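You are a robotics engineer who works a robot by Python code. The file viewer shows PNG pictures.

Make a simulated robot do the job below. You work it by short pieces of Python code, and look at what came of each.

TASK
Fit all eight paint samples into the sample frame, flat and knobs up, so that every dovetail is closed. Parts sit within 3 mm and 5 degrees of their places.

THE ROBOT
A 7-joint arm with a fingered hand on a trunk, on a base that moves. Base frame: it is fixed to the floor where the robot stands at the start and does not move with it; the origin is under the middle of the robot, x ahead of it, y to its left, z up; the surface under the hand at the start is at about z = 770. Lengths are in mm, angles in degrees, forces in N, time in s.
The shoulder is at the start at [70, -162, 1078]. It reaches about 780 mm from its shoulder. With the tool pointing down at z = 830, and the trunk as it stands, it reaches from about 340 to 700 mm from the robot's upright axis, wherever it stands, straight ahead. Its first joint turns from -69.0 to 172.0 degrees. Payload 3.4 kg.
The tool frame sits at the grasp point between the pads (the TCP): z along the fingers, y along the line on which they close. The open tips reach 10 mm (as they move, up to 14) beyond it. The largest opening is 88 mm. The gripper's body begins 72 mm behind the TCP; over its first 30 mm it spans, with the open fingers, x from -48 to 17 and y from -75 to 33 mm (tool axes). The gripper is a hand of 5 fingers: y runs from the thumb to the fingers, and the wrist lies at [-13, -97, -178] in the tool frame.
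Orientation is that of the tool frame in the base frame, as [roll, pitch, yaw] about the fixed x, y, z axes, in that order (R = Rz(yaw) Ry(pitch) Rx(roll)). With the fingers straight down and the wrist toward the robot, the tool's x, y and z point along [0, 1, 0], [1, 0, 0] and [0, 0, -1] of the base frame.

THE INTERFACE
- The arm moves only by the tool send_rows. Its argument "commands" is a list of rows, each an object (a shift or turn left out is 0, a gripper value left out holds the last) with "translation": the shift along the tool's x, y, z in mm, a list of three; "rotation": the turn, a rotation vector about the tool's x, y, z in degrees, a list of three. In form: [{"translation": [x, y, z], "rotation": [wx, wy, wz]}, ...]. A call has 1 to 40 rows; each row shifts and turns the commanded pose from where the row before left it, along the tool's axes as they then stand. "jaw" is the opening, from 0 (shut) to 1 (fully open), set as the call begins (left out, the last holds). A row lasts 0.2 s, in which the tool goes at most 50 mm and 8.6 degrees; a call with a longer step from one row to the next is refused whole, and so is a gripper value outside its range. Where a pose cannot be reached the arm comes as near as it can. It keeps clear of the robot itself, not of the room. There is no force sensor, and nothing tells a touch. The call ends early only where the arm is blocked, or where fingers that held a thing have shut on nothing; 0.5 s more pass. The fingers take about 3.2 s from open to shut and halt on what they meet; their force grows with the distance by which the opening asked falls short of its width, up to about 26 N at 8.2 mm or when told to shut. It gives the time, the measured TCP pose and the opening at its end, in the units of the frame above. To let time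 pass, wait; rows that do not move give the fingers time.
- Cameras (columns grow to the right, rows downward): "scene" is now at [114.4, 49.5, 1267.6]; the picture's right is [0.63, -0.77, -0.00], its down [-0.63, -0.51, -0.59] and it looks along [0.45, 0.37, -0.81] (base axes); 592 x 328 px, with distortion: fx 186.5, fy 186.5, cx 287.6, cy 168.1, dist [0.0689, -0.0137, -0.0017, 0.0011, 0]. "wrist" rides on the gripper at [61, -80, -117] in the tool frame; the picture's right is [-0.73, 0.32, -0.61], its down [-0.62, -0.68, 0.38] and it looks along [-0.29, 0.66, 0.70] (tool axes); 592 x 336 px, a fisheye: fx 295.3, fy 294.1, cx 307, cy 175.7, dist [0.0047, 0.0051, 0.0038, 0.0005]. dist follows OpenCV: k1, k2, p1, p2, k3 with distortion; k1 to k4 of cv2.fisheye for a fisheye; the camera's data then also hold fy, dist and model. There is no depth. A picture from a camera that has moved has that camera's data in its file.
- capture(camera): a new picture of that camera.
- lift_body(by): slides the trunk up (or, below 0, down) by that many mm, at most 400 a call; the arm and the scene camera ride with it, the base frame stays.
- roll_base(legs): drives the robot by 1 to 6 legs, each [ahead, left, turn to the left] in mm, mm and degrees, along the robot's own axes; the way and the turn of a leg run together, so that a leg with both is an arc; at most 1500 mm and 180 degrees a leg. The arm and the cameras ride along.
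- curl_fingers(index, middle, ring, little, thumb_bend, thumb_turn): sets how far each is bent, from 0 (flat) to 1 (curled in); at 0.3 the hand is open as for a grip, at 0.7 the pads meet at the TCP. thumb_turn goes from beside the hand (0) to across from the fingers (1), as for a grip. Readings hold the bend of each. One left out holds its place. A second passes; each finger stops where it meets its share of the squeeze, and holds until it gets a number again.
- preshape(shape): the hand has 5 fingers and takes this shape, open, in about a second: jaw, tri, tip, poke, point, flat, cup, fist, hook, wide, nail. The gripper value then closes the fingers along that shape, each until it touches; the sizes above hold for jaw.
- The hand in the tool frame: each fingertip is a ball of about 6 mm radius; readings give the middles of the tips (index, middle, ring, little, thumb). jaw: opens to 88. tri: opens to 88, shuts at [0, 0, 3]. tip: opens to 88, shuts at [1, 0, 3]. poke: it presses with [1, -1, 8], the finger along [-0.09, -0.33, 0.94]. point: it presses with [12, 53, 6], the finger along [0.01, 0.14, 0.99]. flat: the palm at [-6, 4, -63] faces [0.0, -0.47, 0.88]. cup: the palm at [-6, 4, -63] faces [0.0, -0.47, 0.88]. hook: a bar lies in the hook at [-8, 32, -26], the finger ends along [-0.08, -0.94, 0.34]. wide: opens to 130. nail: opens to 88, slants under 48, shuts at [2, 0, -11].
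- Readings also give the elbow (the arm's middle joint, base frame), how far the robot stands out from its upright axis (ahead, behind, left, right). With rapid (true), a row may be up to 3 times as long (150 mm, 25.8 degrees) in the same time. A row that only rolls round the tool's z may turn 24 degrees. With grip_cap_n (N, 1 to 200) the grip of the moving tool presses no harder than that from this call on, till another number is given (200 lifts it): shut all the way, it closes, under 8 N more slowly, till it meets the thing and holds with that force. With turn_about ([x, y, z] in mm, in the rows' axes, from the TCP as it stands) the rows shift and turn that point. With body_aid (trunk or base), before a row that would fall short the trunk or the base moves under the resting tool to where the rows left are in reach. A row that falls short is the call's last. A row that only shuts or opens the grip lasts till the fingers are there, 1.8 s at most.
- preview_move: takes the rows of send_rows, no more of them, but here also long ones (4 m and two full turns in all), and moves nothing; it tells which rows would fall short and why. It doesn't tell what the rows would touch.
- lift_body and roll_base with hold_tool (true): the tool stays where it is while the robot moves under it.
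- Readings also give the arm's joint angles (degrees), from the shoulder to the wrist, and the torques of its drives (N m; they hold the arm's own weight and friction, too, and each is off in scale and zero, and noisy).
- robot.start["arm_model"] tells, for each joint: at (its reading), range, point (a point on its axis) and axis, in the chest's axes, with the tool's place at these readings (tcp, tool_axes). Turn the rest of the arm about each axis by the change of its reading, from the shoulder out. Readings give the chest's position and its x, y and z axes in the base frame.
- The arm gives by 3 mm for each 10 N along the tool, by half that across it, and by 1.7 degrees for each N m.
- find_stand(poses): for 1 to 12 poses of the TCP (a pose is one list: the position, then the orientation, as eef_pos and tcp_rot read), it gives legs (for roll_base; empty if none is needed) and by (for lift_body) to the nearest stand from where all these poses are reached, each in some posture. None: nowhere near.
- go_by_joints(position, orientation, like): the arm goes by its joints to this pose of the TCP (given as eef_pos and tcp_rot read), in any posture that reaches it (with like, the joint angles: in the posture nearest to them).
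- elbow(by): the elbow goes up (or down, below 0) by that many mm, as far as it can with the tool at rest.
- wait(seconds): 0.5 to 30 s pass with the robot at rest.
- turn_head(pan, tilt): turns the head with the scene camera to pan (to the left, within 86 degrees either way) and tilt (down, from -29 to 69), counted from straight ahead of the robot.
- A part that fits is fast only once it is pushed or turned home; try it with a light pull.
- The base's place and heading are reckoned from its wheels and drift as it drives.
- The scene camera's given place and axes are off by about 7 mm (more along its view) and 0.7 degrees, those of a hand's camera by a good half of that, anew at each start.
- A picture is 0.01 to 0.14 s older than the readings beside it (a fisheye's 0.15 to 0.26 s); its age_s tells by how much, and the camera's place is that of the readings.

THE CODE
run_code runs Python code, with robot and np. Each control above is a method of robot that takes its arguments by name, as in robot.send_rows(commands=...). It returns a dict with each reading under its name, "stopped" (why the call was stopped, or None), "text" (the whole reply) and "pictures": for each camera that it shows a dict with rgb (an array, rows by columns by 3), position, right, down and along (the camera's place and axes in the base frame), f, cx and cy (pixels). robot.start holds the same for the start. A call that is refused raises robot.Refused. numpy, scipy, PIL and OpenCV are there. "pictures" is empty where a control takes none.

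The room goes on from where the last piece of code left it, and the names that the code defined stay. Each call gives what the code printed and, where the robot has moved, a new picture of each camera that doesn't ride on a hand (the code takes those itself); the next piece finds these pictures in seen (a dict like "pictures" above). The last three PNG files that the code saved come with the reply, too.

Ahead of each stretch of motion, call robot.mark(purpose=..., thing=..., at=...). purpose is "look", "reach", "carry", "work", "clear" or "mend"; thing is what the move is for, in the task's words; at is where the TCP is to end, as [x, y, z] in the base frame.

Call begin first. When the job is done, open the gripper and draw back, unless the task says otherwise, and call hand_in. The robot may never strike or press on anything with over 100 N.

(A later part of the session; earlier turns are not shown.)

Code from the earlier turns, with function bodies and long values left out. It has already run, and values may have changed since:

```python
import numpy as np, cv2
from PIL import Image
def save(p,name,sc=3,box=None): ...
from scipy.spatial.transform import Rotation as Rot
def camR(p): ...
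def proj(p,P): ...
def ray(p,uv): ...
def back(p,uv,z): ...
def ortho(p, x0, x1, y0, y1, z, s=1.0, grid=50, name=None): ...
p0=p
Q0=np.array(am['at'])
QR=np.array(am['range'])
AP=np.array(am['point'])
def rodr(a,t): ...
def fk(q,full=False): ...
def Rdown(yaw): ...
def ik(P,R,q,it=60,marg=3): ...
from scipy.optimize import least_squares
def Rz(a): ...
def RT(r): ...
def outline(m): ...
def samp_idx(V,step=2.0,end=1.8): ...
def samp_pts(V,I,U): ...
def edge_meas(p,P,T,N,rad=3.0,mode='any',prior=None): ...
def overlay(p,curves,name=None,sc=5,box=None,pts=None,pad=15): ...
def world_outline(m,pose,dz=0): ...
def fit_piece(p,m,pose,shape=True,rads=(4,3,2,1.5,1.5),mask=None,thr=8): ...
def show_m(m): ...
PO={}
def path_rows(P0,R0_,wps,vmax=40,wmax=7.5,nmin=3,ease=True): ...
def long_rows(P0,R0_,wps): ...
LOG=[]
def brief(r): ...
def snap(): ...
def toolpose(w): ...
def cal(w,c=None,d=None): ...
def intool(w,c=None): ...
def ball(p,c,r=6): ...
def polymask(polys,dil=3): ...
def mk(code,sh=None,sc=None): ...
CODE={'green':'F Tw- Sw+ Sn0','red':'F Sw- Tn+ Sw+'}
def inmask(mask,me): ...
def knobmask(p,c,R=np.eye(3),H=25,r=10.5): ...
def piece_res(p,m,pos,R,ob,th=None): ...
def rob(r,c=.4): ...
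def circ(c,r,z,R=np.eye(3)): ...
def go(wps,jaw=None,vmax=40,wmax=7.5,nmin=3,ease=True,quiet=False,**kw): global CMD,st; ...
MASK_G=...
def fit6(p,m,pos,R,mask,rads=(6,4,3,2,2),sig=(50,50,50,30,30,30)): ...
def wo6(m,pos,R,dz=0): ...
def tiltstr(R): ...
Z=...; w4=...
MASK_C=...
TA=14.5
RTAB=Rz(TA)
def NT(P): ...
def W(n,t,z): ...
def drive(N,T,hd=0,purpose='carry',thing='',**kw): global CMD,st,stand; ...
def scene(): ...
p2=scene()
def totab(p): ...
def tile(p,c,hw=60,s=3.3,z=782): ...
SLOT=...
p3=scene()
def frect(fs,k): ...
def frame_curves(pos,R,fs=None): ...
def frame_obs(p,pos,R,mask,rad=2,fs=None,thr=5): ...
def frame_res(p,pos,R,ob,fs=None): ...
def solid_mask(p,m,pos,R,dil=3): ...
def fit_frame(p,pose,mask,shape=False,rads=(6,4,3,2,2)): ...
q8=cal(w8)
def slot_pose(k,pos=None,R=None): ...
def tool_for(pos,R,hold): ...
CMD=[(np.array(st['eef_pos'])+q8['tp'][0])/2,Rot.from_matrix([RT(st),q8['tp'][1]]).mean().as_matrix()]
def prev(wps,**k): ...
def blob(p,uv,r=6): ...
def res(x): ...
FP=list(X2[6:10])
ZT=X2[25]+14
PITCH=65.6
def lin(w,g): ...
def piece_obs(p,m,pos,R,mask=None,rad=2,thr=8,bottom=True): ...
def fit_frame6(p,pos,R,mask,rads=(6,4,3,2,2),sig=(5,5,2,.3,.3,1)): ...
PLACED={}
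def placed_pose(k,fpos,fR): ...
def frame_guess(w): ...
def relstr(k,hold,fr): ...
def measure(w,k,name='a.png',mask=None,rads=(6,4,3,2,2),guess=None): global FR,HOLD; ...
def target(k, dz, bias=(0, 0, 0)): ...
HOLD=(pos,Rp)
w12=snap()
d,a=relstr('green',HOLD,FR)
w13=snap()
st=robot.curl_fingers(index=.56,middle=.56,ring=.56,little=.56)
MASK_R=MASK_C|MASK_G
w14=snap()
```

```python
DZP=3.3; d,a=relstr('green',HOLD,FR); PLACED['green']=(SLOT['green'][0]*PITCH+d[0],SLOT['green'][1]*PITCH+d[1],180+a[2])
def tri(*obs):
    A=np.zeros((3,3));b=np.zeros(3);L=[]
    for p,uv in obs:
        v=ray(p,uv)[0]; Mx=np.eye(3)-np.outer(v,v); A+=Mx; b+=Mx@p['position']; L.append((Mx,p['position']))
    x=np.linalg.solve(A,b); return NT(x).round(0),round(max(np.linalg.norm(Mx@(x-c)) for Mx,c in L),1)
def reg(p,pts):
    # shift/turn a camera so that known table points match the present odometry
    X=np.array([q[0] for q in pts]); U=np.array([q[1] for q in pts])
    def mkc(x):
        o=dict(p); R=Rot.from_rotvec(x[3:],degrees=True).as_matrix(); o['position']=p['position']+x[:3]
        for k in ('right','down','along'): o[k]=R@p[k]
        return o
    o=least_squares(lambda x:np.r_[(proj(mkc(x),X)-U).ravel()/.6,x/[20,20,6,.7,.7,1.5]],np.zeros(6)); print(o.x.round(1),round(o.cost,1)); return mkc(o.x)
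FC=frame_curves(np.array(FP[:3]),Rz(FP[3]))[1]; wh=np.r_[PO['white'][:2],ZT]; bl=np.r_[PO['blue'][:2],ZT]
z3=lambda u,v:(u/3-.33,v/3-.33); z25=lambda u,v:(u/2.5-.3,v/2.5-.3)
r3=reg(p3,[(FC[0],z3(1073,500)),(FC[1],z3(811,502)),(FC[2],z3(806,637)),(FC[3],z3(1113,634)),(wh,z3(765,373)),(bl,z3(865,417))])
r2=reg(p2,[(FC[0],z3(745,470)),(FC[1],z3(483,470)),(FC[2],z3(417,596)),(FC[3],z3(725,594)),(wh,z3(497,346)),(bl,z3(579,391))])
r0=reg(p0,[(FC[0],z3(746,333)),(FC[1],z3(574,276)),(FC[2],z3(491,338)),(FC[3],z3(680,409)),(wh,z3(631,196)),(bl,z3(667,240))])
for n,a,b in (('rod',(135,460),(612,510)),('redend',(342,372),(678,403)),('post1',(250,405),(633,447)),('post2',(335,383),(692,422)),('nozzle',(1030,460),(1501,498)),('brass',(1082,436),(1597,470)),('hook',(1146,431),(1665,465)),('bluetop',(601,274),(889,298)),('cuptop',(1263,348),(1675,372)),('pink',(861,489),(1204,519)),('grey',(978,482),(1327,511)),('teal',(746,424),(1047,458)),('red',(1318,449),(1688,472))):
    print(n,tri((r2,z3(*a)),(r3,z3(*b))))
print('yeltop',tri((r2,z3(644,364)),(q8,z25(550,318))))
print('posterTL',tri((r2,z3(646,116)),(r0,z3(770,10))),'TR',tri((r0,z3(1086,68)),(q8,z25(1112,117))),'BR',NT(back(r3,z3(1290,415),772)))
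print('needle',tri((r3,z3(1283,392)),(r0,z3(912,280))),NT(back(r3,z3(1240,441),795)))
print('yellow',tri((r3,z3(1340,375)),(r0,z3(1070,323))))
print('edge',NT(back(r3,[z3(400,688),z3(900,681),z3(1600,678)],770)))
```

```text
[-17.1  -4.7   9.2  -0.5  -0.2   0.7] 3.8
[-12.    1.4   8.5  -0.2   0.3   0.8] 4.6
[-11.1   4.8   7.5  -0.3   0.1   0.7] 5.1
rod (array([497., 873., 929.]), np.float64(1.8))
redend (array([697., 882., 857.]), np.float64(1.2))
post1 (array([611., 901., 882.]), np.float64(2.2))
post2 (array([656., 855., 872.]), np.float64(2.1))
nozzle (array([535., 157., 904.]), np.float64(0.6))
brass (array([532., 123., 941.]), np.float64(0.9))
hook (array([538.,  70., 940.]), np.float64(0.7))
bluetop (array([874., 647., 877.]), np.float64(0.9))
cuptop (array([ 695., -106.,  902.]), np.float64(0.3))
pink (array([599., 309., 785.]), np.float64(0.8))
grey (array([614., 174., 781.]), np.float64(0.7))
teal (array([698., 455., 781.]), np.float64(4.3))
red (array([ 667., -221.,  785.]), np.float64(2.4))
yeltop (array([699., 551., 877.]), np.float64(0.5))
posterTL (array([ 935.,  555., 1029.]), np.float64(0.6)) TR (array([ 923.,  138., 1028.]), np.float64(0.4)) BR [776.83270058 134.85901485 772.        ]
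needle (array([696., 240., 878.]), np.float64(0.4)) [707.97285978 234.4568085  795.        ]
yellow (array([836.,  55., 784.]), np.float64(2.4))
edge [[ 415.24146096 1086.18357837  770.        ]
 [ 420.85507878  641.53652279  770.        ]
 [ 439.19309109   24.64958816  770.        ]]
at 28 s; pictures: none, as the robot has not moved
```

```python
from scipy.spatial import cKDTree
def capsule(a,b,r):
    a=np.array(a,float);b=np.array(b,float);v=b-a;L=np.linalg.norm(v);v/=L;e=np.cross(v,[.3,.5,.8]);e/=np.linalg.norm(e);f=np.cross(v,e)
    t=np.linspace(0,2*np.pi,16,endpoint=False); ring=np.cos(t)[:,None]*e+np.sin(t)[:,None]*f
    return np.concatenate([a+v*s_+ring*r for s_ in np.linspace(0,L,int(L/6)+2)]+[b+ring*r/2,a+ring*r/2])
def boxp(n0,n1,t0,t1,z0,z1): return np.stack(np.meshgrid(*[np.linspace(a,b,int((b-a)/8)+2) for a,b in((n0,n1),(t0,t1),(z0,z1))]),-1).reshape(-1,3)
def quad(a,b,c): a,b,c=map(np.array,(a,b,c)); return np.array([a+(b-a)*u+(c-a)*v for u in np.linspace(0,1,55) for v in np.linspace(0,1,40)])
OBS={'yroll':capsule((697,552,770),(697,552,878),21),'broll':capsule((872,647,770),(872,647,878),21),'rod':capsule((497,873,790),(497,873,930),18),
'post':boxp(608,670,850,903,770,885),'redh':capsule((560,878,850),(705,880,858),18),'rbase':boxp(530,690,825,925,770,785),'poster':quad((772,557,772),(776,135,772),(930,557,1030)),
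'gun':np.r_[capsule((535,160,904),(535,35,904),17),capsule((532,123,904),(532,123,942),10),boxp(533,543,50,90,904,942),boxp(520,550,50,135,800,900),boxp(500,565,50,130,770,830),boxp(505,560,35,150,770,778)],
'needle':capsule((698,238,790),(698,238,885),7),'rail':boxp(678,722,-150,335,770,797),'bits':boxp(690,710,-60,310,790,825),'cup':capsule((697,-108,800),(697,-108,903),30),'ring':capsule((735,782,770),(735,782,790),23),
'tray':boxp(765,930,-140,-30,770,805),'slat':boxp(600,770,-520,-262,770,795),'brown':boxp(480,545,-600,-265,770,812),'poster2':quad((815,-255,772),(815,-680,772),(975,-255,1030)),'sill':boxp(1000,1100,-900,1150,1085,1115),'wroll':capsule((900,-215,770),(900,-215,878),21)}
ON=np.concatenate([[k]*len(v) for k,v in OBS.items()]); OT=cKDTree(np.concatenate(list(OBS.values())))
HS=np.array([[5,22,0,8],[-10,22,0,8],[-24,22,-2,8],[-37,23,-12,8],[0,-22,0,8],[2,-26,-25,12],[2,-28,-50,20],[8,30,-28,12],[-12,32,-28,12],[-32,30,-32,12],[2,22,-58,20],[-28,22,-58,20],[-14,-15,-85,42],[-13,-45,-110,38],[-13,-70,-142,40],[-13,-97,-178,45],[57,-82,-126,22],[30,-85,-135,18]],float)
def clear_hand(P,R):   # table axes
    d,i=OT.query(P+HS[:,:3]@R.T); d=d-HS[:,3]; j=d.argmin(); return d[j],ON[i[j]]
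def clear_arm(q,base,lift=0):
    t,R,ps,ax=fk(q,True); pts=np.r_[np.linspace(ps[5],ps[3],8),np.linspace(ps[3],ps[1],6)]@Rz(base[2]).T+[base[0],base[1],1078+lift]
    d,i=OT.query(pts); d=d-np.r_[np.linspace(42,55,8),np.full(6,60)]; j=d.argmin(); return d[j],ON[i[j]]
GP={'white':(842,814,91.1),'blue':(759,677,-39),'teal':(698,456,39),'pink':(597,310,-27),'grey':(613,176,9),'red':(667,-221,169),'yellow':(838,57,15)}
FN=NT(FP[:3]); FA=FP[3]-TA
def slotNT(k): return FN+Rz(FA)@np.array([SLOT[k][0]*PITCH,SLOT[k][1]*PITCH,DZP]),SLOT[k][2]+FA
wrap=lambda a:(a+180)%360-180
for k,g in GP.items():
    sp,sa=slotNT(k); da=wrap(sa-g[2]); print(k,'turn',round(da),sp.round(0))
    print('   grip ',' '.join('%d:%d%s'%(y,*(lambda c:(c[0],c[1][:2]))(clear_hand(np.array([g[0],g[1],795]),Rdown(y)))) for y in range(-60,200,15)))
    print('   place',' '.join('%d:%d%s'%(y,*(lambda c:(c[0],c[1][:2]))(clear_hand(sp+[0,0,11],Rdown(y)))) for y in range(-60,200,15)))
def tochest(P,R,base,lift=0): return Rz(-base[2])@(np.array(P,float)-[base[0],base[1],1078+lift]),Rz(-base[2])@R
def margin(q): return np.minimum(q-QR[:,0],QR[:,1]-q).min()
SEEDS=[Q0,np.array([100,10,-125,85,-105,70,-60.]),np.array([105,5,-138,92,-60,72,0.])]
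def best_margin(P,R,base,lift=0):
    p,r=tochest(P,R,base,lift); w=p+r@np.array([-13,-97,-178.])
    if np.linalg.norm(w-AP[1])>565: return 0,None
    for mg in (20,15,10,6,2):
        for sd in SEEDS:
            q,ok=ik(p,r,sd,50,mg)
            if ok: return mg,q
    return 0,None
for lift in (0,60):
  print('lift',lift)
  for x,y in ((360,-100),(360,-250),(420,50),(420,-100),(420,-250),(500,0),(500,-150),(500,-300),(600,0),(600,-150),(600,-300),(660,-150)):
    print(x,y,' '.join('%d:%d'%(a,best_margin([x,y,800],Rdown(a),(0,0,0),lift)[0]) for a in range(-45,181,15)))
```

```text
white turn 90 [503. 685. 792.]
   grip  -60:52ri -45:48ri -30:42ri -15:40ri 0:42ri 15:49ri 30:58ri 45:62re 60:60re 75:63ri 90:50re 105:46re 120:55re 135:60ri 150:64ri 165:60br 180:57br 195:61br
   place -60:96ro -45:76ro -30:57ro -15:45ro 0:43ro 15:53ro 30:49ro 45:50ro 60:64ro 75:85ro 90:111ro 105:120rb 120:114rb 135:110rb 150:108rb 165:108rb 180:105rb 195:101rb
blue turn 40 [569. 687. 792.]
   grip  -60:21br -45:29br -30:47br -15:58ri 0:55ri 15:53ri 30:54ri 45:54br 60:53br 75:52br 90:50br 105:43br 120:40br 135:36yr 150:36yr 165:37yr 180:26yr 195:26yr
   place -60:91po -45:80po -30:74po -15:71ro 0:57ro 15:52ro 30:59ro 45:63ro 60:60ro 75:70ro 90:89ro 105:110yr 120:112rb 135:108rb 150:105rb 165:100yr 180:89yr 195:79yr
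teal turn -128 [574. 490. 792.]
   grip  -60:14yr -45:9yr -30:3yr -15:1yr 0:3yr 15:10yr 30:19yr 45:21yr 60:25yr 75:40yr 90:47yr 105:45po 120:41po 135:38yr 150:33yr 165:32yr 180:32yr 195:29yr
   place -60:43yr -45:36yr -30:31yr -15:35yr 0:48yr 15:68yr 30:90yr 45:89yr 60:83yr 75:77yr 90:74yr 105:74yr 120:72yr 135:68yr 150:62yr 165:61yr 180:62yr 195:65yr
pink turn 28 [571. 621. 792.]
   grip  -60:45ne -45:53ra -30:58ra -15:63ra 0:65ra 15:58ra 30:52ra 45:48ra 60:45ra 75:44ra 90:43ra 105:41ra 120:35ra 135:31ra 150:30ra 165:32ra 180:37ra 195:36gu
   place -60:46yr -45:65yr -30:87yr -15:98yr 0:92yr 15:86yr 30:81yr 45:80yr 60:80yr 75:77yr 90:70yr 105:67yr 120:67yr 135:71yr 150:69yr 165:65yr 180:62yr 195:54yr
grey turn -8 [572. 556. 792.]
   grip  -60:18ne -45:24gu -30:16ne -15:14ne 0:10gu 15:13gu 30:9gu 45:5gu 60:-6gu 75:-17gu 90:-22gu 105:-22gu 120:-22gu 135:-13gu 150:-17gu 165:-19gu 180:-11gu 195:8gu
   place -60:29yr -45:30yr -30:40yr -15:58yr 0:77yr 15:77yr 30:71yr 45:65yr 60:62yr 75:60yr 90:60yr 105:56yr 120:50yr 135:48yr 150:48yr 165:52yr 180:49yr 195:45yr
red turn 12 [507. 554. 792.]
   grip  -60:12cu -45:2cu -30:-2cu -15:-1cu 0:0cu 15:-3cu 30:-3cu 45:1sl 60:1sl 75:4sl 90:4sl 105:8sl 120:15sl 135:17sl 150:14sl 165:11sl 180:11sl 195:11sl
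   place -60:64yr -45:67yr -30:80yr -15:100yr 0:123yr 15:142yr 30:136yr 45:131yr 60:127yr 75:126yr 90:125yr 105:121yr 120:116yr 135:113yr 150:114yr 165:117yr 180:114yr 195:110yr
yellow turn 166 [508. 489. 792.]
   grip  -60:-21po -45:-42po -30:-24po -15:-10po 0:-12po 15:-17po 30:-4po 45:18po 60:35tr 75:37tr 90:42tr 105:49tr 120:50po 135:45po 150:40po 165:37po 180:36po 195:37po
   place -60:84yr -45:73yr -30:72yr -15:82yr 0:100yr 15:123yr 30:148yr 45:147yr 60:141yr 75:137yr 90:135yr 105:135yr 120:132yr 135:125yr 150:122yr 165:122yr 180:124yr 195:124yr
lift 0
360 -100 -45:6 -30:6 -15:6 0:6 15:6 30:6 45:2 60:2 75:0 90:0 105:0 120:0 135:2 150:6 165:10 180:20
360 -250 -45:0 -30:0 -15:0 0:0 15:0 30:0 45:0 60:0 75:0 90:0 105:2 120:10 135:0 150:0 165:20 180:20
420 50 -45:0 -30:0 -15:0 0:2 15:2 30:6 45:6 60:10 75:10 90:15 105:15 120:20 135:20 150:20 165:15 180:20
420 -100 -45:2 -30:2 -15:2 0:2 15:6 30:6 45:6 60:6 75:6 90:6 105:10 120:10 135:15 150:10 165:15 180:20
420 -250 -45:0 -30:0 -15:0 0:0 15:0 30:0 45:2 60:6 75:10 90:10 105:15 120:15 135:0 150:0 165:20 180:20
500 0 -45:0 -30:0 -15:0 0:0 15:2 30:6 45:10 60:10 75:15 90:15 105:20 120:20 135:20 150:10 165:20 180:20
500 -150 -45:0 -30:0 -15:0 0:2 15:2 30:6 45:6 60:10 75:15 90:20 105:20 120:20 135:10 150:0 165:20 180:20
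500 -300 -45:0 -30:0 -15:0 0:2 15:2 30:6 45:10 60:15 75:20 90:20 105:20 120:0 135:0 150:0 165:20 180:15
600 0 -45:0 -30:0 -15:0 0:0 15:0 30:6 45:10 60:15 75:20 90:20 105:20 120:20 135:2 150:0 165:20 180:20
600 -150 -45:0 -30:0 -15:0 0:0 15:6 30:10 45:15 60:15 75:20 90:20 105:20 120:10 135:0 150:0 165:20 180:10
600 -300 -45:0 -30:0 -15:0 0:2 15:10 30:15 45:20 60:20 75:20 90:20 105:2 120:0 135:0 150:0 165:0 180:0
660 -150 -45:0 -30:0 -15:0 0:0 15:0 30:10 45:15 60:20 75:20 90:20 105:20 120:0 135:0 150:0 165:0 180:0
lift 60
360 -100 -45:6 -30:6 -15:6 0:2 15:2 30:2 45:0 60:0 75:0 90:0 105:0 120:6 135:10 150:15 165:15 180:20
360 -250 -45:2 -30:2 -15:0 0:0 15:0 30:0 45:0 60:2 75:0 90:6 105:10 120:15 135:0 150:0 165:20 180:20
420 50 -45:0 -30:0 -15:0 0:2 15:2 30:2 45:6 60:6 75:10 90:10 105:15 120:10 135:15 150:20 165:20 180:20
420 -100 -45:2 -30:2 -15:2 0:2 15:2 30:2 45:2 60:2 75:6 90:6 105:6 120:15 135:20 150:15 165:15 180:20
420 -250 -45:2 -30:2 -15:2 0:2 15:2 30:2 45:2 60:6 75:6 90:10 105:20 120:20 135:0 150:0 165:20 180:20
500 0 -45:0 -30:0 -15:0 0:2 15:2 30:6 45:10 60:10 75:15 90:15 105:15 120:20 135:20 150:15 165:20 180:20
500 -150 -45:0 -30:0 -15:2 0:2 15:6 30:6 45:6 60:10 75:15 90:15 105:20 120:20 135:15 150:0 165:20 180:20
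500 -300 -45:0 -30:2 -15:2 0:6 15:6 30:10 45:15 60:20 75:15 90:20 105:20 120:0 135:0 150:0 165:20 180:15
600 0 -45:0 -30:0 -15:0 0:0 15:0 30:6 45:10 60:15 75:20 90:20 105:20 120:20 135:0 150:0 165:20 180:0
600 -150 -45:0 -30:0 -15:0 0:2 15:6 30:10 45:15 60:20 75:20 90:20 105:20 120:10 135:0 150:0 165:20 180:0
600 -300 -45:0 -30:0 -15:0 0:6 15:10 30:15 45:20 60:20 75:20 90:20 105:0 120:0 135:0 150:0 165:0 180:0
660 -150 -45:0 -30:0 -15:0 0:0 15:0 30:15 45:20 60:20 75:20 90:20 105:20 120:0 135:0 150:0 165:0 180:0
at 28 s; pictures: none, as the robot has not moved
```

```python
def Rt_(yaw): return Rdown(yaw+TA)
def baseNT(): x,y,h=st['robot x, y, heading']; return (*NT([x,y,0])[:2],h-TA)
def lift_now(): return st['chest position'][2]-1078
def carry_pose(P,R,base):
    # world pose now which, after the drive to base, is the table pose P,R
    p,r=tochest(P,R,base); b=baseNT(); return RTAB@(Rz(b[2])@p+[b[0],b[1],1078]),RTAB@Rz(b[2])@r
PIECE_S=np.array([[x,y,18,22] for x in (-24,0,24) for y in (-24,0,24)],float)
def clear_all(P,R,held):
    c=clear_hand(P,R)
    if held:
        d,i=OT.query(P+PIECE_S[:,:3]@R.T); d=d-14; j=d.argmin()
        if d[j]<c[0]: c=(d[j],ON[i[j]]+'*')
    return c
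def check(wps,held=False,**k):
    rows=path_rows(CMD[0],CMD[1],wps,**k); P,R=CMD[0].copy(),CMD[1].copy(); out=[]
    for r in rows:
        P=P+R@r['translation']; R=R@Rot.from_rotvec(r['rotation'],degrees=True).as_matrix(); out.append(clear_all(NT(P),RTAB.T@R,held))
    print('clear',' '.join('%d%s'%(c[0],c[1][:2]) for c in out)); 
    if len(rows)>40: rows=long_rows(CMD[0],CMD[1],wps)
    t=robot.preview_move(commands=rows)['text'].split('\nfingertips')[0]; print(t)
    return t.startswith('every row is in reach'),min(c[0] for c in out)
def check_drive(P,R,base,held=False):
    b0=np.array(baseNT()); p,r=tochest(NT(P),RTAB.T@R,b0); out=[]
    for u in np.linspace(0,1,25):
        b=b0+(np.array(base)-b0)*u; out.append(clear_all(Rz(b[2])@p+[b[0],b[1],1078],Rz(b[2])@r,held))
    print('drive clear',min(out)); return min(out)[0]
B=(200,810,10); print(best_margin([842,814,795],Rdown(52),B),best_margin([842,814,915],Rdown(52),B))
B2=(118,705,0)
for P_,y in (([503,685,803],142),([759,677,795],75),([569,687,803],115),([597,310,795],72),([571,621,803],100)): print(best_margin(P_,Rdown(y),B2))
Pc,Rc=carry_pose([830,812,920],Rdown(52),B)
wps=[(CMD[0]+[0,0,35],CMD[1],1.6),(CMD[0]*.5+Pc*.5+[0,0,50],Rt_(15)),(Pc,Rc)]
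ok,c=check(wps); c2=check_drive(Pc,Rc,B)
```

```text
(10, array([  94.90672417,   10.76019283, -125.93519183,   64.06246552, -107.857946  ,   69.86865992,  -68.9115815 ])) (10, array([ 113.11965819,    9.67650119, -133.23798248,   68.7558919 ,  -90.77055153,   71.        ,  -75.46655708]))
(10, array([  71.21960232,   45.99128059,  -91.600258  ,  131.61176669, -133.36536365,   57.75074921, -138.32396095]))
(20, array([  90.54053059,   11.03561291, -115.32545745,   66.89348576, -119.64384467,   59.04902977,  -92.3869327 ]))
(20, array([  88.83698262,   35.56075035, -110.25079655,  122.40495023, -140.58343136,   60.76208946, -100.50891853]))
(20, array([  70.86436653,   79.98389851,  -89.50100451,  104.39684465, -130.93257424,   49.51216353, -119.88855168]))
(15, array([  91.18119271,   43.74826088, -113.96037811,  126.54278189, -143.04305   ,   65.85370986,  -90.04521048]))
clear 106yr 115yr 128yr 143yr 140yr 122yr 102yr 80yr 59yr 41yr 31yr 33yr 34yr 37yr
every row is in reach
drive clear (np.float64(37.87837417105309), np.str_('yroll'))
at 28 s; pictures: scene
```

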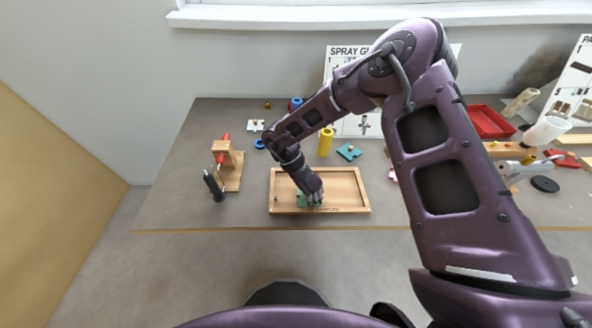

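```python
st=robot.curl_fingers(thumb_bend=.58); print(st['bend'])
robot.mark(purpose='reach',thing='white paint sample',at=W(842,814,795).round(0).tolist())
go(wps,jaw=.38)
drive(*B,purpose=None)
w15=snap()
def locate(w,k,name='a.png',rads=(12,9,6,4,3,2),coarse=True):
    # pose of a sample lying on the table, in the tool frame
    global LOC
    m=mk(CODE[k]); q=cal(lin(w,1.5)); g=list(W(GP[k][0],GP[k][1],ZT))+[GP[k][2]+TA]
    if coarse:
        im=cv2.GaussianBlur(w['rgb'].astype(np.float32),(0,0),1.2); gx=cv2.Sobel(im,cv2.CV_32F,1,0); gy=cv2.Sobel(im,cv2.CV_32F,0,1)
        V=outline(m); P,T,N=samp_pts(V,*samp_idx(V,3.)); best=(-1,)
        dd=np.stack(np.meshgrid(np.arange(-36,37,1.5),np.arange(-36,37,1.5),[0]),-1).reshape(-1,1,3)
        for da in (-3,0,3):
            Pw=P@Rz(g[3]+da).T+g[:3]+dd; uv=proj(q,Pw); t=proj(q,Pw+T@Rz(g[3]+da).T)-uv; t/=np.linalg.norm(t,axis=-1,keepdims=True)
            iu=np.clip(uv[...,0].round().astype(int),0,591); iv=np.clip(uv[...,1].round().astype(int),0,335)
            sc=(np.minimum(np.linalg.norm(gx[iv,iu]*t[...,1:]-gy[iv,iu]*t[...,:1],axis=-1),120)*~MASK_G[iv,iu]).mean(1); j=sc.argmax()
            if sc[j]>best[0]: best=(sc[j],dd[j,0],da)
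        g=list(np.array(g[:3])+best[1])+[g[3]+best[2]]; rads=(4,3,2,2)
    _,ps,e,_=fit_piece(q,m,g,False,rads,MASK_G|knobmask(q,g[:3]),thr=4); P,R=q['tp']
    pos,Rp,e,ob=fit6(intool(lin(w,1.5)),m,R.T@(np.array(ps[:3])-P),R.T@Rz(ps[3]),MASK_G,(3,2,2),sig=(50,50,1.5,.2,.2,30))
    X=NT(P+R@pos); ya=np.degrees(np.arctan2(*(R@Rp)[[1,0],0]))-TA; GP[k]=(X[0],X[1],ya); LOC=(pos,Rp)
    print('in tool',pos.round(2),tiltstr(Rp),round(e,2),len(ob[0]),'NT',X.round(1),round(ya,1))
    if name: overlay(intool(w),[wo6(m,pos,Rp)],name,2.5,(0,0,592,336))
    return pos,Rp
def resync(w=None):
    global CMD
    P,R=cal(w or LOG[-1])['tp']; CMD=[(np.array(st['eef_pos'])+P)/2,Rot.from_matrix([RT(st),R]).mean().as_matrix()]
resync(); locate(w15,'white');
```

```text
[0.57, 0.56, 0.56, 0.56, 0.56, 1.0]
{'stopped': None, 't': 32.0, 'eef_pos': [568.1, 738.2, 920.9], 'tcp_rot': [179.8, 0.6, 56.3], 'finger_gap': 33.6, 'joint angles': [115.8, 9.6, -134.8, 72.5, -89.5, 71.1, -73.7], 'robot x, y, heading': [-61.1, 687.0, 14.1], 'chest position': [-61.0, 687.5, 1078.7]}
  read-cmd [1.  4.1 0.9] [-0.61  0.17  0.2 ]
{'stopped': None, 't': 34.0, 'eef_pos': [599.1, 999.6, 919.6], 'tcp_rot': [179.9, 0.0, 66.7], 'finger_gap': 33.6, 'joint angles': [115.9, 9.9, -134.8, 73.0, -89.7, 70.7, -73.1], 'robot x, y, heading': [-13.3, 839.8, 24.7], 'chest position': [-12.1, 837.1, 1077.2]}
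  NT [197.4 816.4   0. ] 10.2 read-cmd [ 3.5 -2.1 -0.4]
in tool [  4.24  10.63 134.49] tilt [-0.05  0.14] yaw 39.12 0.11 139 NT [842.9 815.3 784.7] 91.3
at 34 s; pictures: scene, a.png
```

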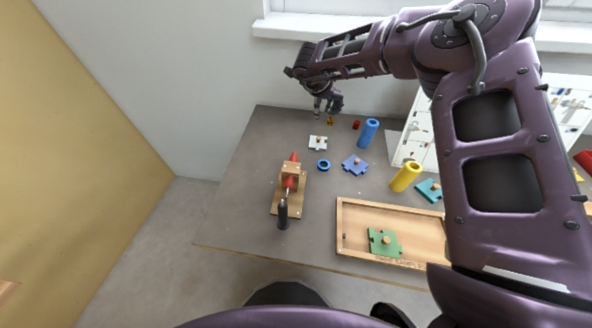

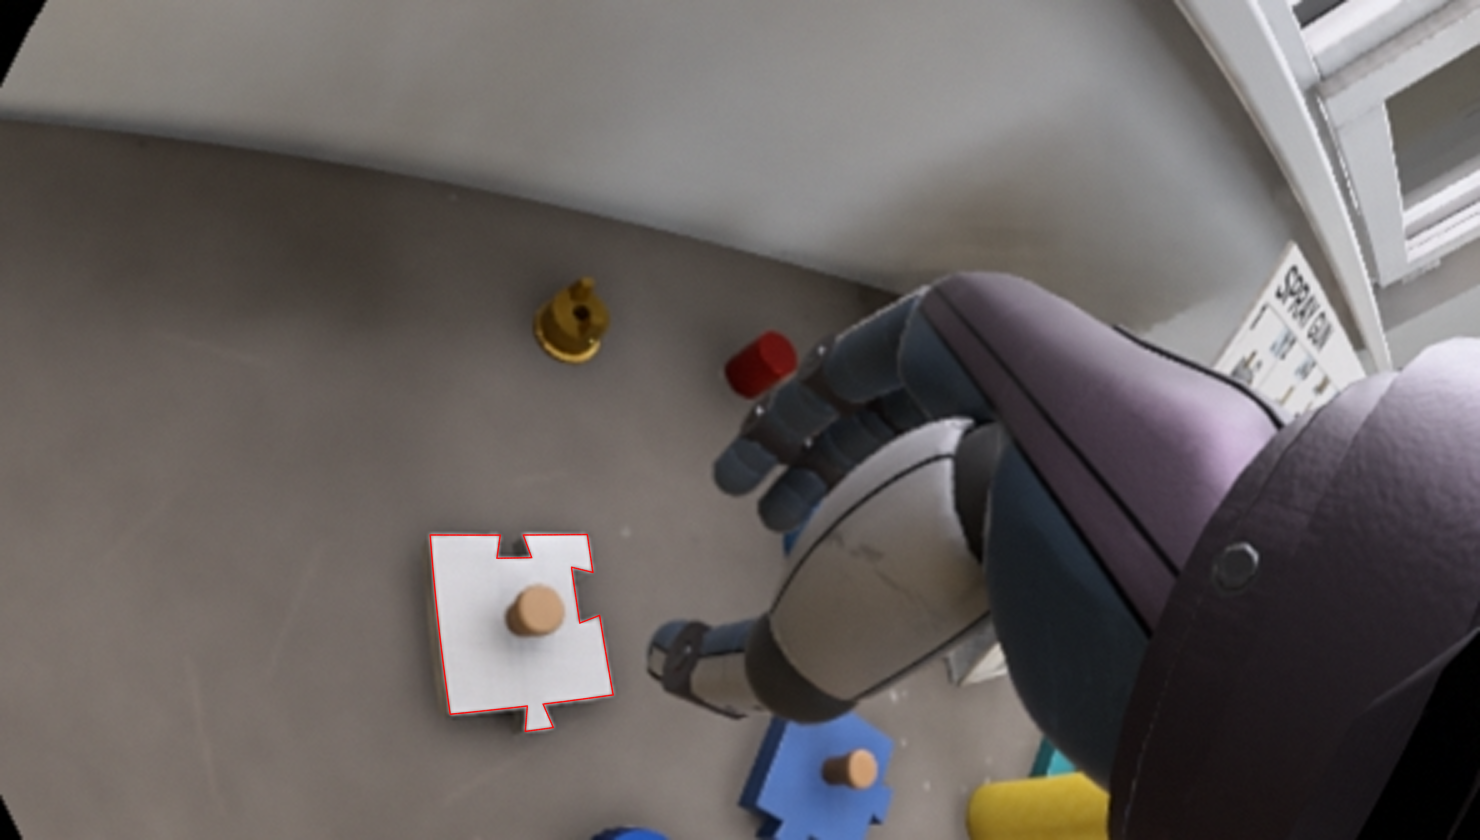

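```python
GOFF=np.array([-.8,2.0,11.5])
def grip_pose(yaw=None,dz=0,R=None):
    X=CMD[0]+CMD[1]@LOC[0]; R=R if R is not None else (CMD[1] if yaw is None else Rt_(yaw))
    return X-R@GOFF+[0,0,dz],R
def descend(k,yaw,dz=6,R=None,via=None):
    global LOC
    X=CMD[0]+CMD[1]@LOC[0]; RX=CMD[1]@LOC[1]; P,R=grip_pose(yaw,dz,R)
    robot.mark(purpose='reach',thing=k+' paint sample',at=(P-[0,0,dz]).round(1).tolist())
    go((via or [])+[(P+[0,0,25],R),(P,R,1.5)],vmax=35)
    LOC=(R.T@(X-P),R.T@RX); return refit(k)
def refit(k,name='a.png'):
    global LOC
    w=snap(); m=mk(CODE[k])
    pos,Rp,e,ob=fit6(intool(lin(w,1.5)),m,*LOC,MASK_G,(8,6,4,3,2,2),sig=(50,50,1.5,.3,.3,30)); LOC=(pos,Rp)
    print('in tool',pos.round(2),tiltstr(Rp),round(e,2),len(ob[0]))
    overlay(intool(w),[wo6(m,pos,Rp)],name,4,(170,130,400,336)); return pos
def close(k,jaw=.04):
    global st,HOLD
    go([grip_pose()],nmin=2,ease=False,jaw=.2,quiet=True)
    st=robot.send_rows(commands=[Z],jaw=jaw,grip_cap_n=20); print(st['t'],st['finger_gap'],st['bend'],st['fingertips'])
    HOLD=(GOFF.copy(),LOC[1]); return inhand(k,'b.png')
def inhand(k,name='b.png',w=None):
    global HOLD
    w=w or snap(); m=mk(CODE[k]); pos,Rp,e,ob=fit6(intool(lin(w,1.5)),m,*HOLD,MASK_C,(9,7,5,3,2,2),sig=(5,5,3,8,8,8)); HOLD=(pos,Rp)
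    print('hold',pos.round(2),tiltstr(Rp),round(e,2),len(ob[0]))
    if name: overlay(intool(w),[wo6(m,pos,Rp)],name,4,(170,130,400,336),pts=ob[3])
    return pos
pos=descend('white',52)
if np.abs(pos-GOFF-[0,0,6]).max()<4: close('white')
```

```text
{'stopped': None, 't': 35.7, 'eef_pos': [609.1, 1003.5, 802.3], 'tcp_rot': [179.9, 0.0, 66.7], 'finger_gap': 33.6, 'joint angles': [97.4, 10.5, -128.2, 65.6, -105.6, 69.4, -68.2], 'robot x, y, heading': [-13.3, 839.9, 24.7], 'chest position': [-12.0, 837.4, 1077.0]}
  read-cmd [-0.7  2.2 -0.1] [-0.04 -0.09  0.2 ]
in tool [-1.98  2.73 19.82] tilt [-0.12  0.12] yaw 39.16 0.14 80
37.4 15.0 [0.66, 0.67, 0.69, 0.68, 0.64, 1.0] [[5.3, 11.1, 1.9], [-8.9, 10.5, 2.5], [-23.3, 7.8, -0.9], [-36.5, 10.3, -9.9], [-0.3, -8.8, 0.4]]
hold [-0.82  2.89  9.83] tilt [-1.27  0.35] yaw 41.05 0.14 88
at 37 s; pictures: scene, a.png, b.png
```

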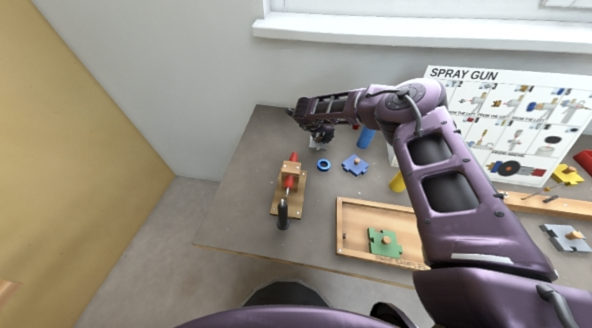

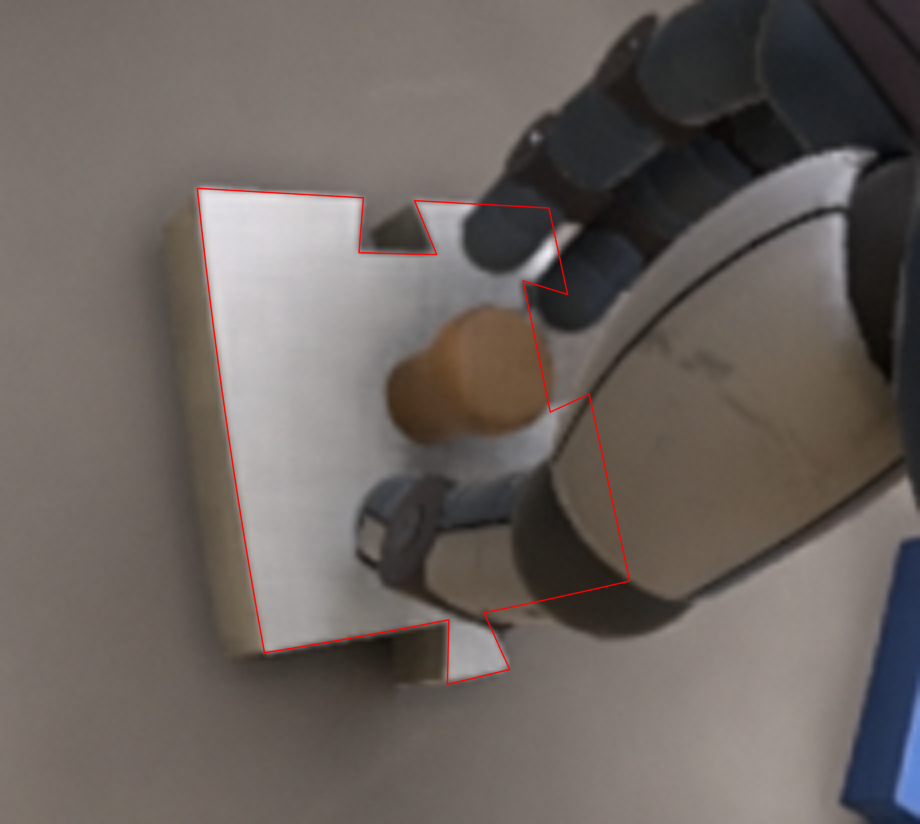

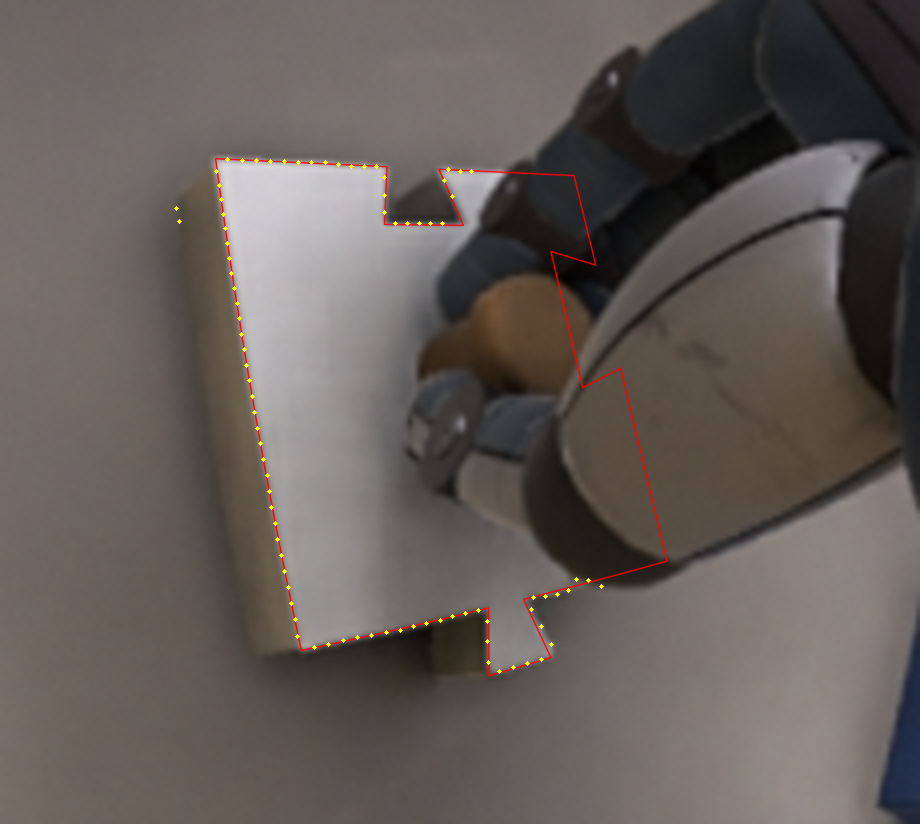

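```python
print(st['text'])
inhand('white','b.png')
for w in LOG[-3:]:
    print(cal(w)['tp'][0].round(1))
Image.fromarray(np.hstack([overlay(intool(w),[],None,6,(255,150,375,290)) for w in (w4,LOG[-1])])).save('a.png')
```

```text
t: 37.4
eef_pos: [608.7, 999.7, 793.3]
tcp_rot: [179.8, -0.1, 66.7]
finger_gap: 15.0
shape: jaw
bend: [0.66, 0.67, 0.69, 0.68, 0.64, 1.0]
fingertips: [[5.3, 11.1, 1.9], [-8.9, 10.5, 2.5], [-23.3, 7.8, -0.9], [-36.5, 10.3, -9.9], [-0.3, -8.8, 0.4]]
joint angles: [96.4, 10.5, -128.6, 65.2, -106.4, 68.7, -67.8]
joint torques: [13.64, 0.32, 3.41, -2.41, -0.15, 0.19, -0.08]
elbow: [412.7, 817.5, 1093.8]
joints allow a turn about the tool's z of: [30.0, -70.0]
trunk travel left (down, up): [-564.0, 376.0]
robot x, y, heading: [-13.3, 839.9, 24.7]
stands out: [668.0, 261.0, 261.0, 274.0]
chest position: [-12.1, 837.3, 1077.0]
chest axes: [[0.9081, 0.4188, -0.0011], [-0.4188, 0.9081, 0.001], [0.0014, -0.0005, 1.0]]
head pan, tilt: [-0.1, 52.0]
hold [-0.8   2.87  9.8 ] tilt [-1.29  0.42] yaw 41.03 0.15 89
[ 609.5 1001.7  802.9]
[ 608.9 1001.3  794.1]
[ 608.9 1001.3  794.1]
at 37 s; pictures: b.png, a.png
```

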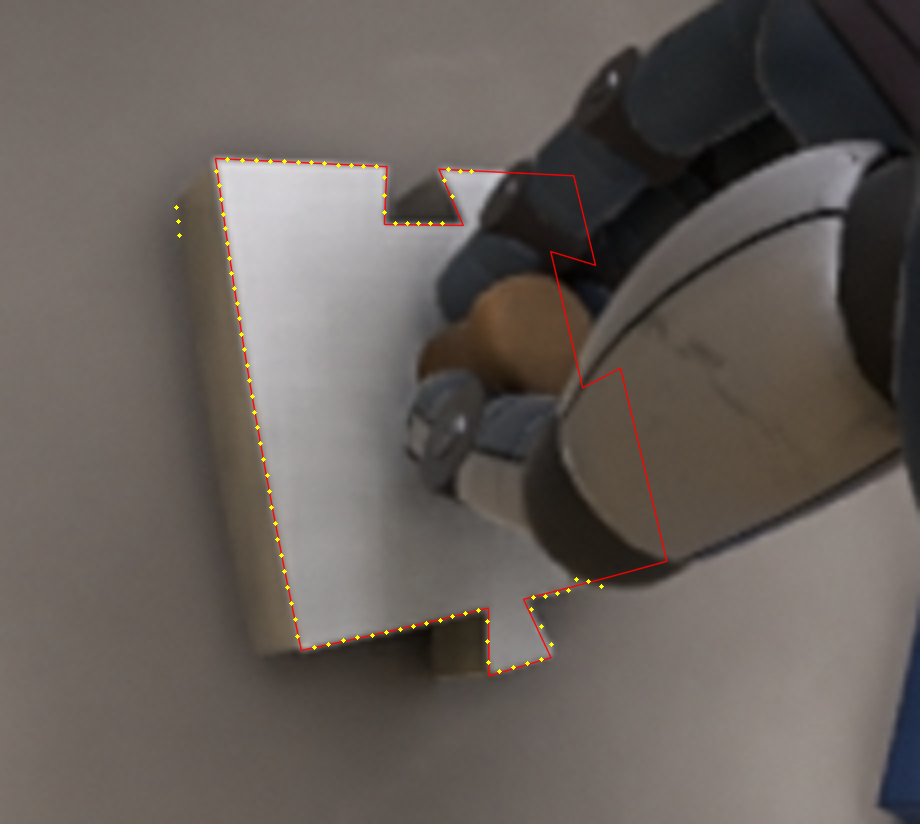

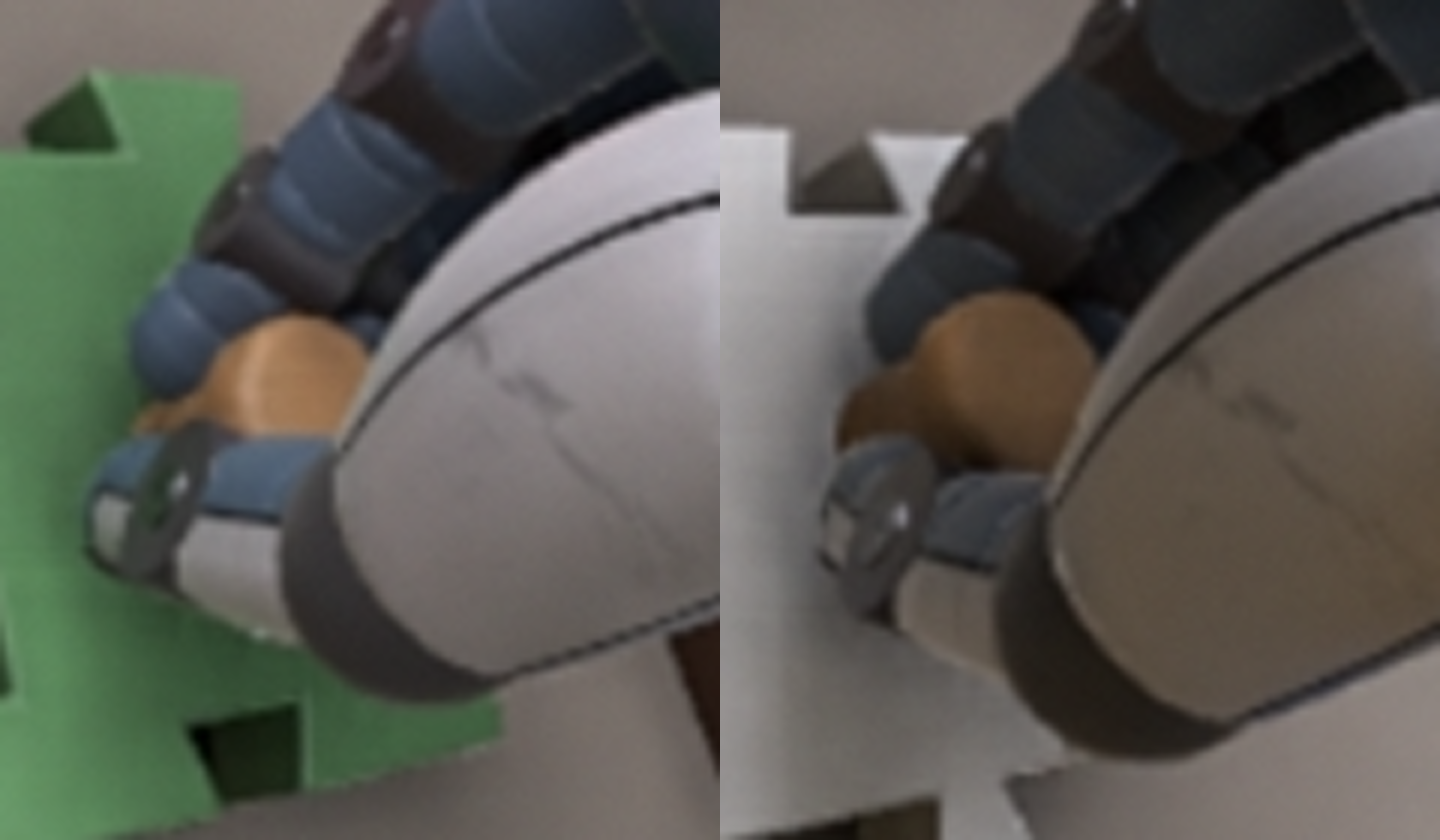

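```python
B2=(118,700,0)
robot.mark(purpose='carry',thing='white paint sample',at=W(503,685,803).round(0).tolist())
wps=[(CMD[0]+[0,0,40],CMD[1],2),(W(740,755,930),Rt_(105))]
ok,c=check(wps,True); c2=check_drive(*wps[-1],B2,True)
if ok and min(c,c2)>20:
    go(wps); pos=inhand('white'); print(st['bend'])
    if np.abs(pos-GOFF).max()<5:
        drive(*B2,purpose=None); inhand('white','a.png'); print(st['bend']); resync()
        save(LOG[-1],'c.png',2)
```

```text
clear 41ri 41ri 46ri 51ri 56ri 63ri 70ri 74re 70re 74re 76po 78po
every row is in reach
drive clear (np.float64(20.10425275706679), 'yroll*')
{'stopped': None, 't': 40.3, 'eef_pos': [526.0, 916.0, 930.4], 'tcp_rot': [179.9, 0.3, 119.3], 'finger_gap': 7.8, 'joint angles': [120.8, 47.4, -124.1, 114.9, -112.3, 55.2, -108.6], 'robot x, y, heading': [-13.3, 839.9, 24.7], 'chest position': [-11.5, 835.8, 1078.9]}
  read-cmd [-1.4 -0.2  0.4] [-0.21 -0.23 -0.2 ]
hold [-0.83  1.89 10.61] tilt [-0.98  4.3 ] yaw 40.58 0.22 97
[0.66, 0.67, 0.7, 0.7, 0.66, 1.0]
{'stopped': None, 't': 42.0, 'eef_pos': [483.9, 688.4, 930.3], 'tcp_rot': [180.0, 0.1, 109.9], 'finger_gap': 8.9, 'joint angles': [120.7, 47.5, -124.1, 114.6, -111.8, 54.8, -109.5], 'robot x, y, heading': [-58.9, 702.5, 15.0], 'chest position': [-59.8, 701.5, 1077.7]}
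  NT [118.9 694.9   0. ] 0.5 read-cmd [-3.   1.8  0.3]
hold [-1.07  1.97 10.45] tilt [-0.69  3.59] yaw 40.07 0.18 92
[0.67, 0.67, 0.7, 0.7, 0.66, 1.0]
at 42 s; pictures: scene, b.png, a.png, c.png
```

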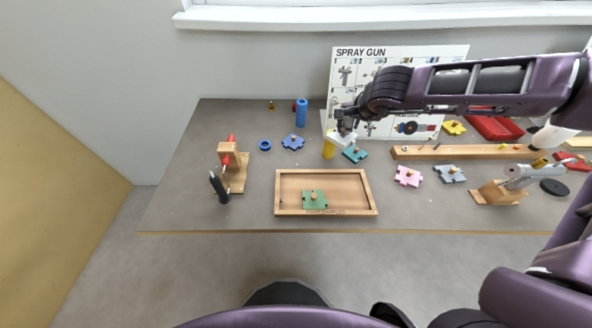

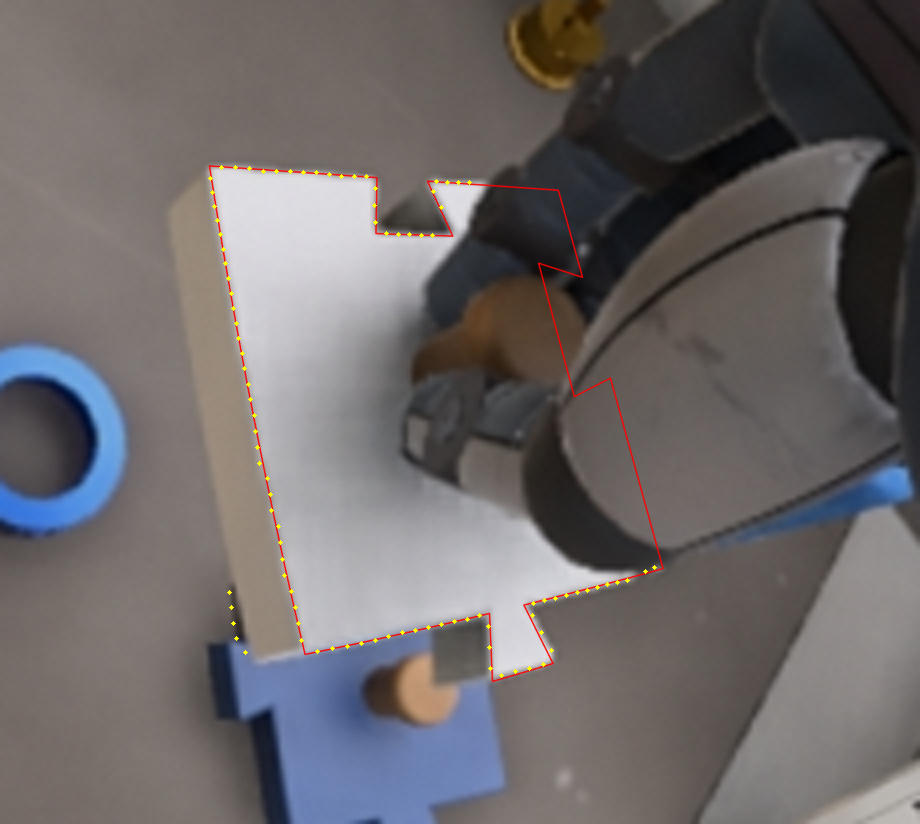

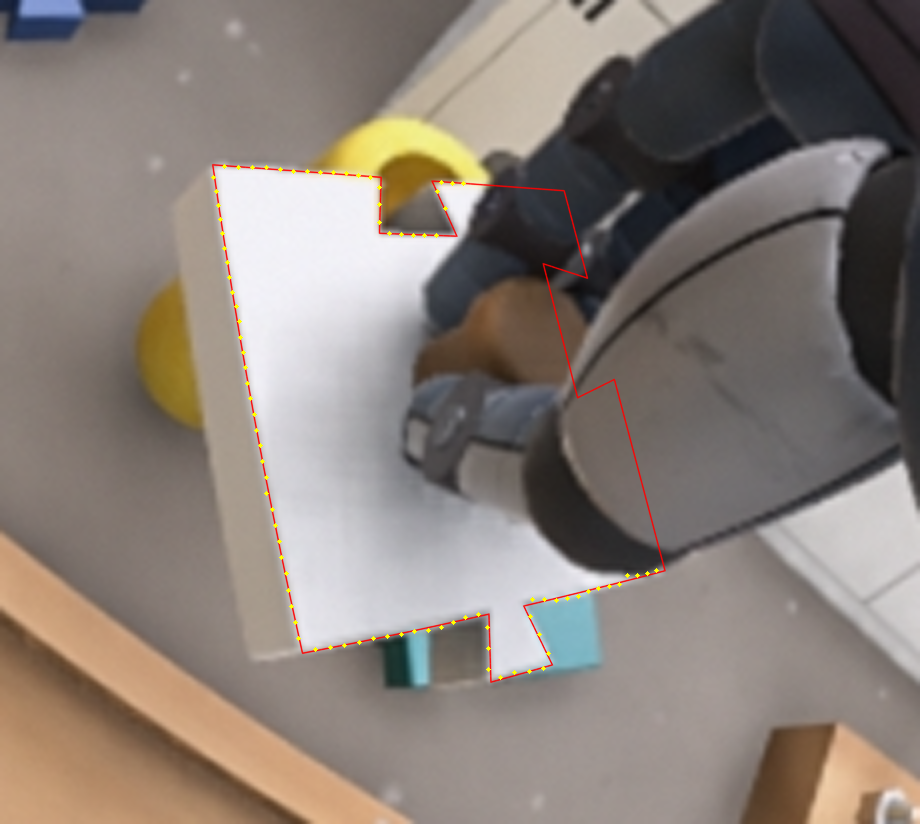

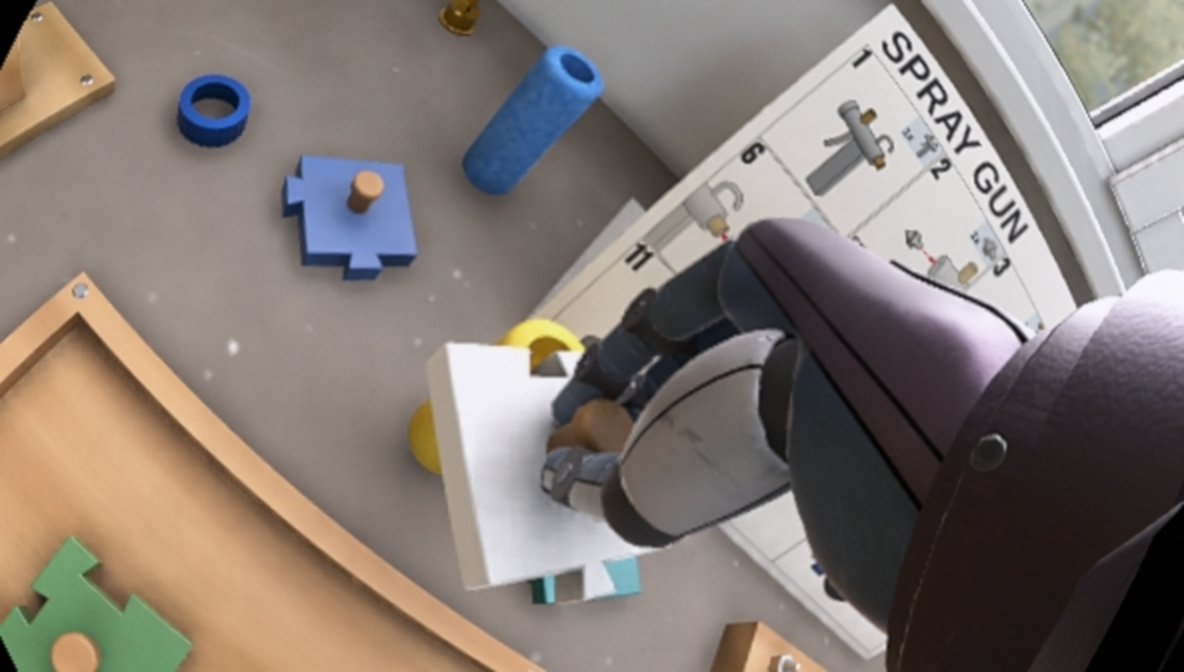

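```python
from matplotlib.path import Path as MPath
```

```text
Traceback (most recent call last):
  File "code35", line 2, in <module>
    from matplotlib.path import Path as MPath
ModuleNotFoundError: No module named 'matplotlib'
at 42 s; pictures: none, as the robot has not moved
```

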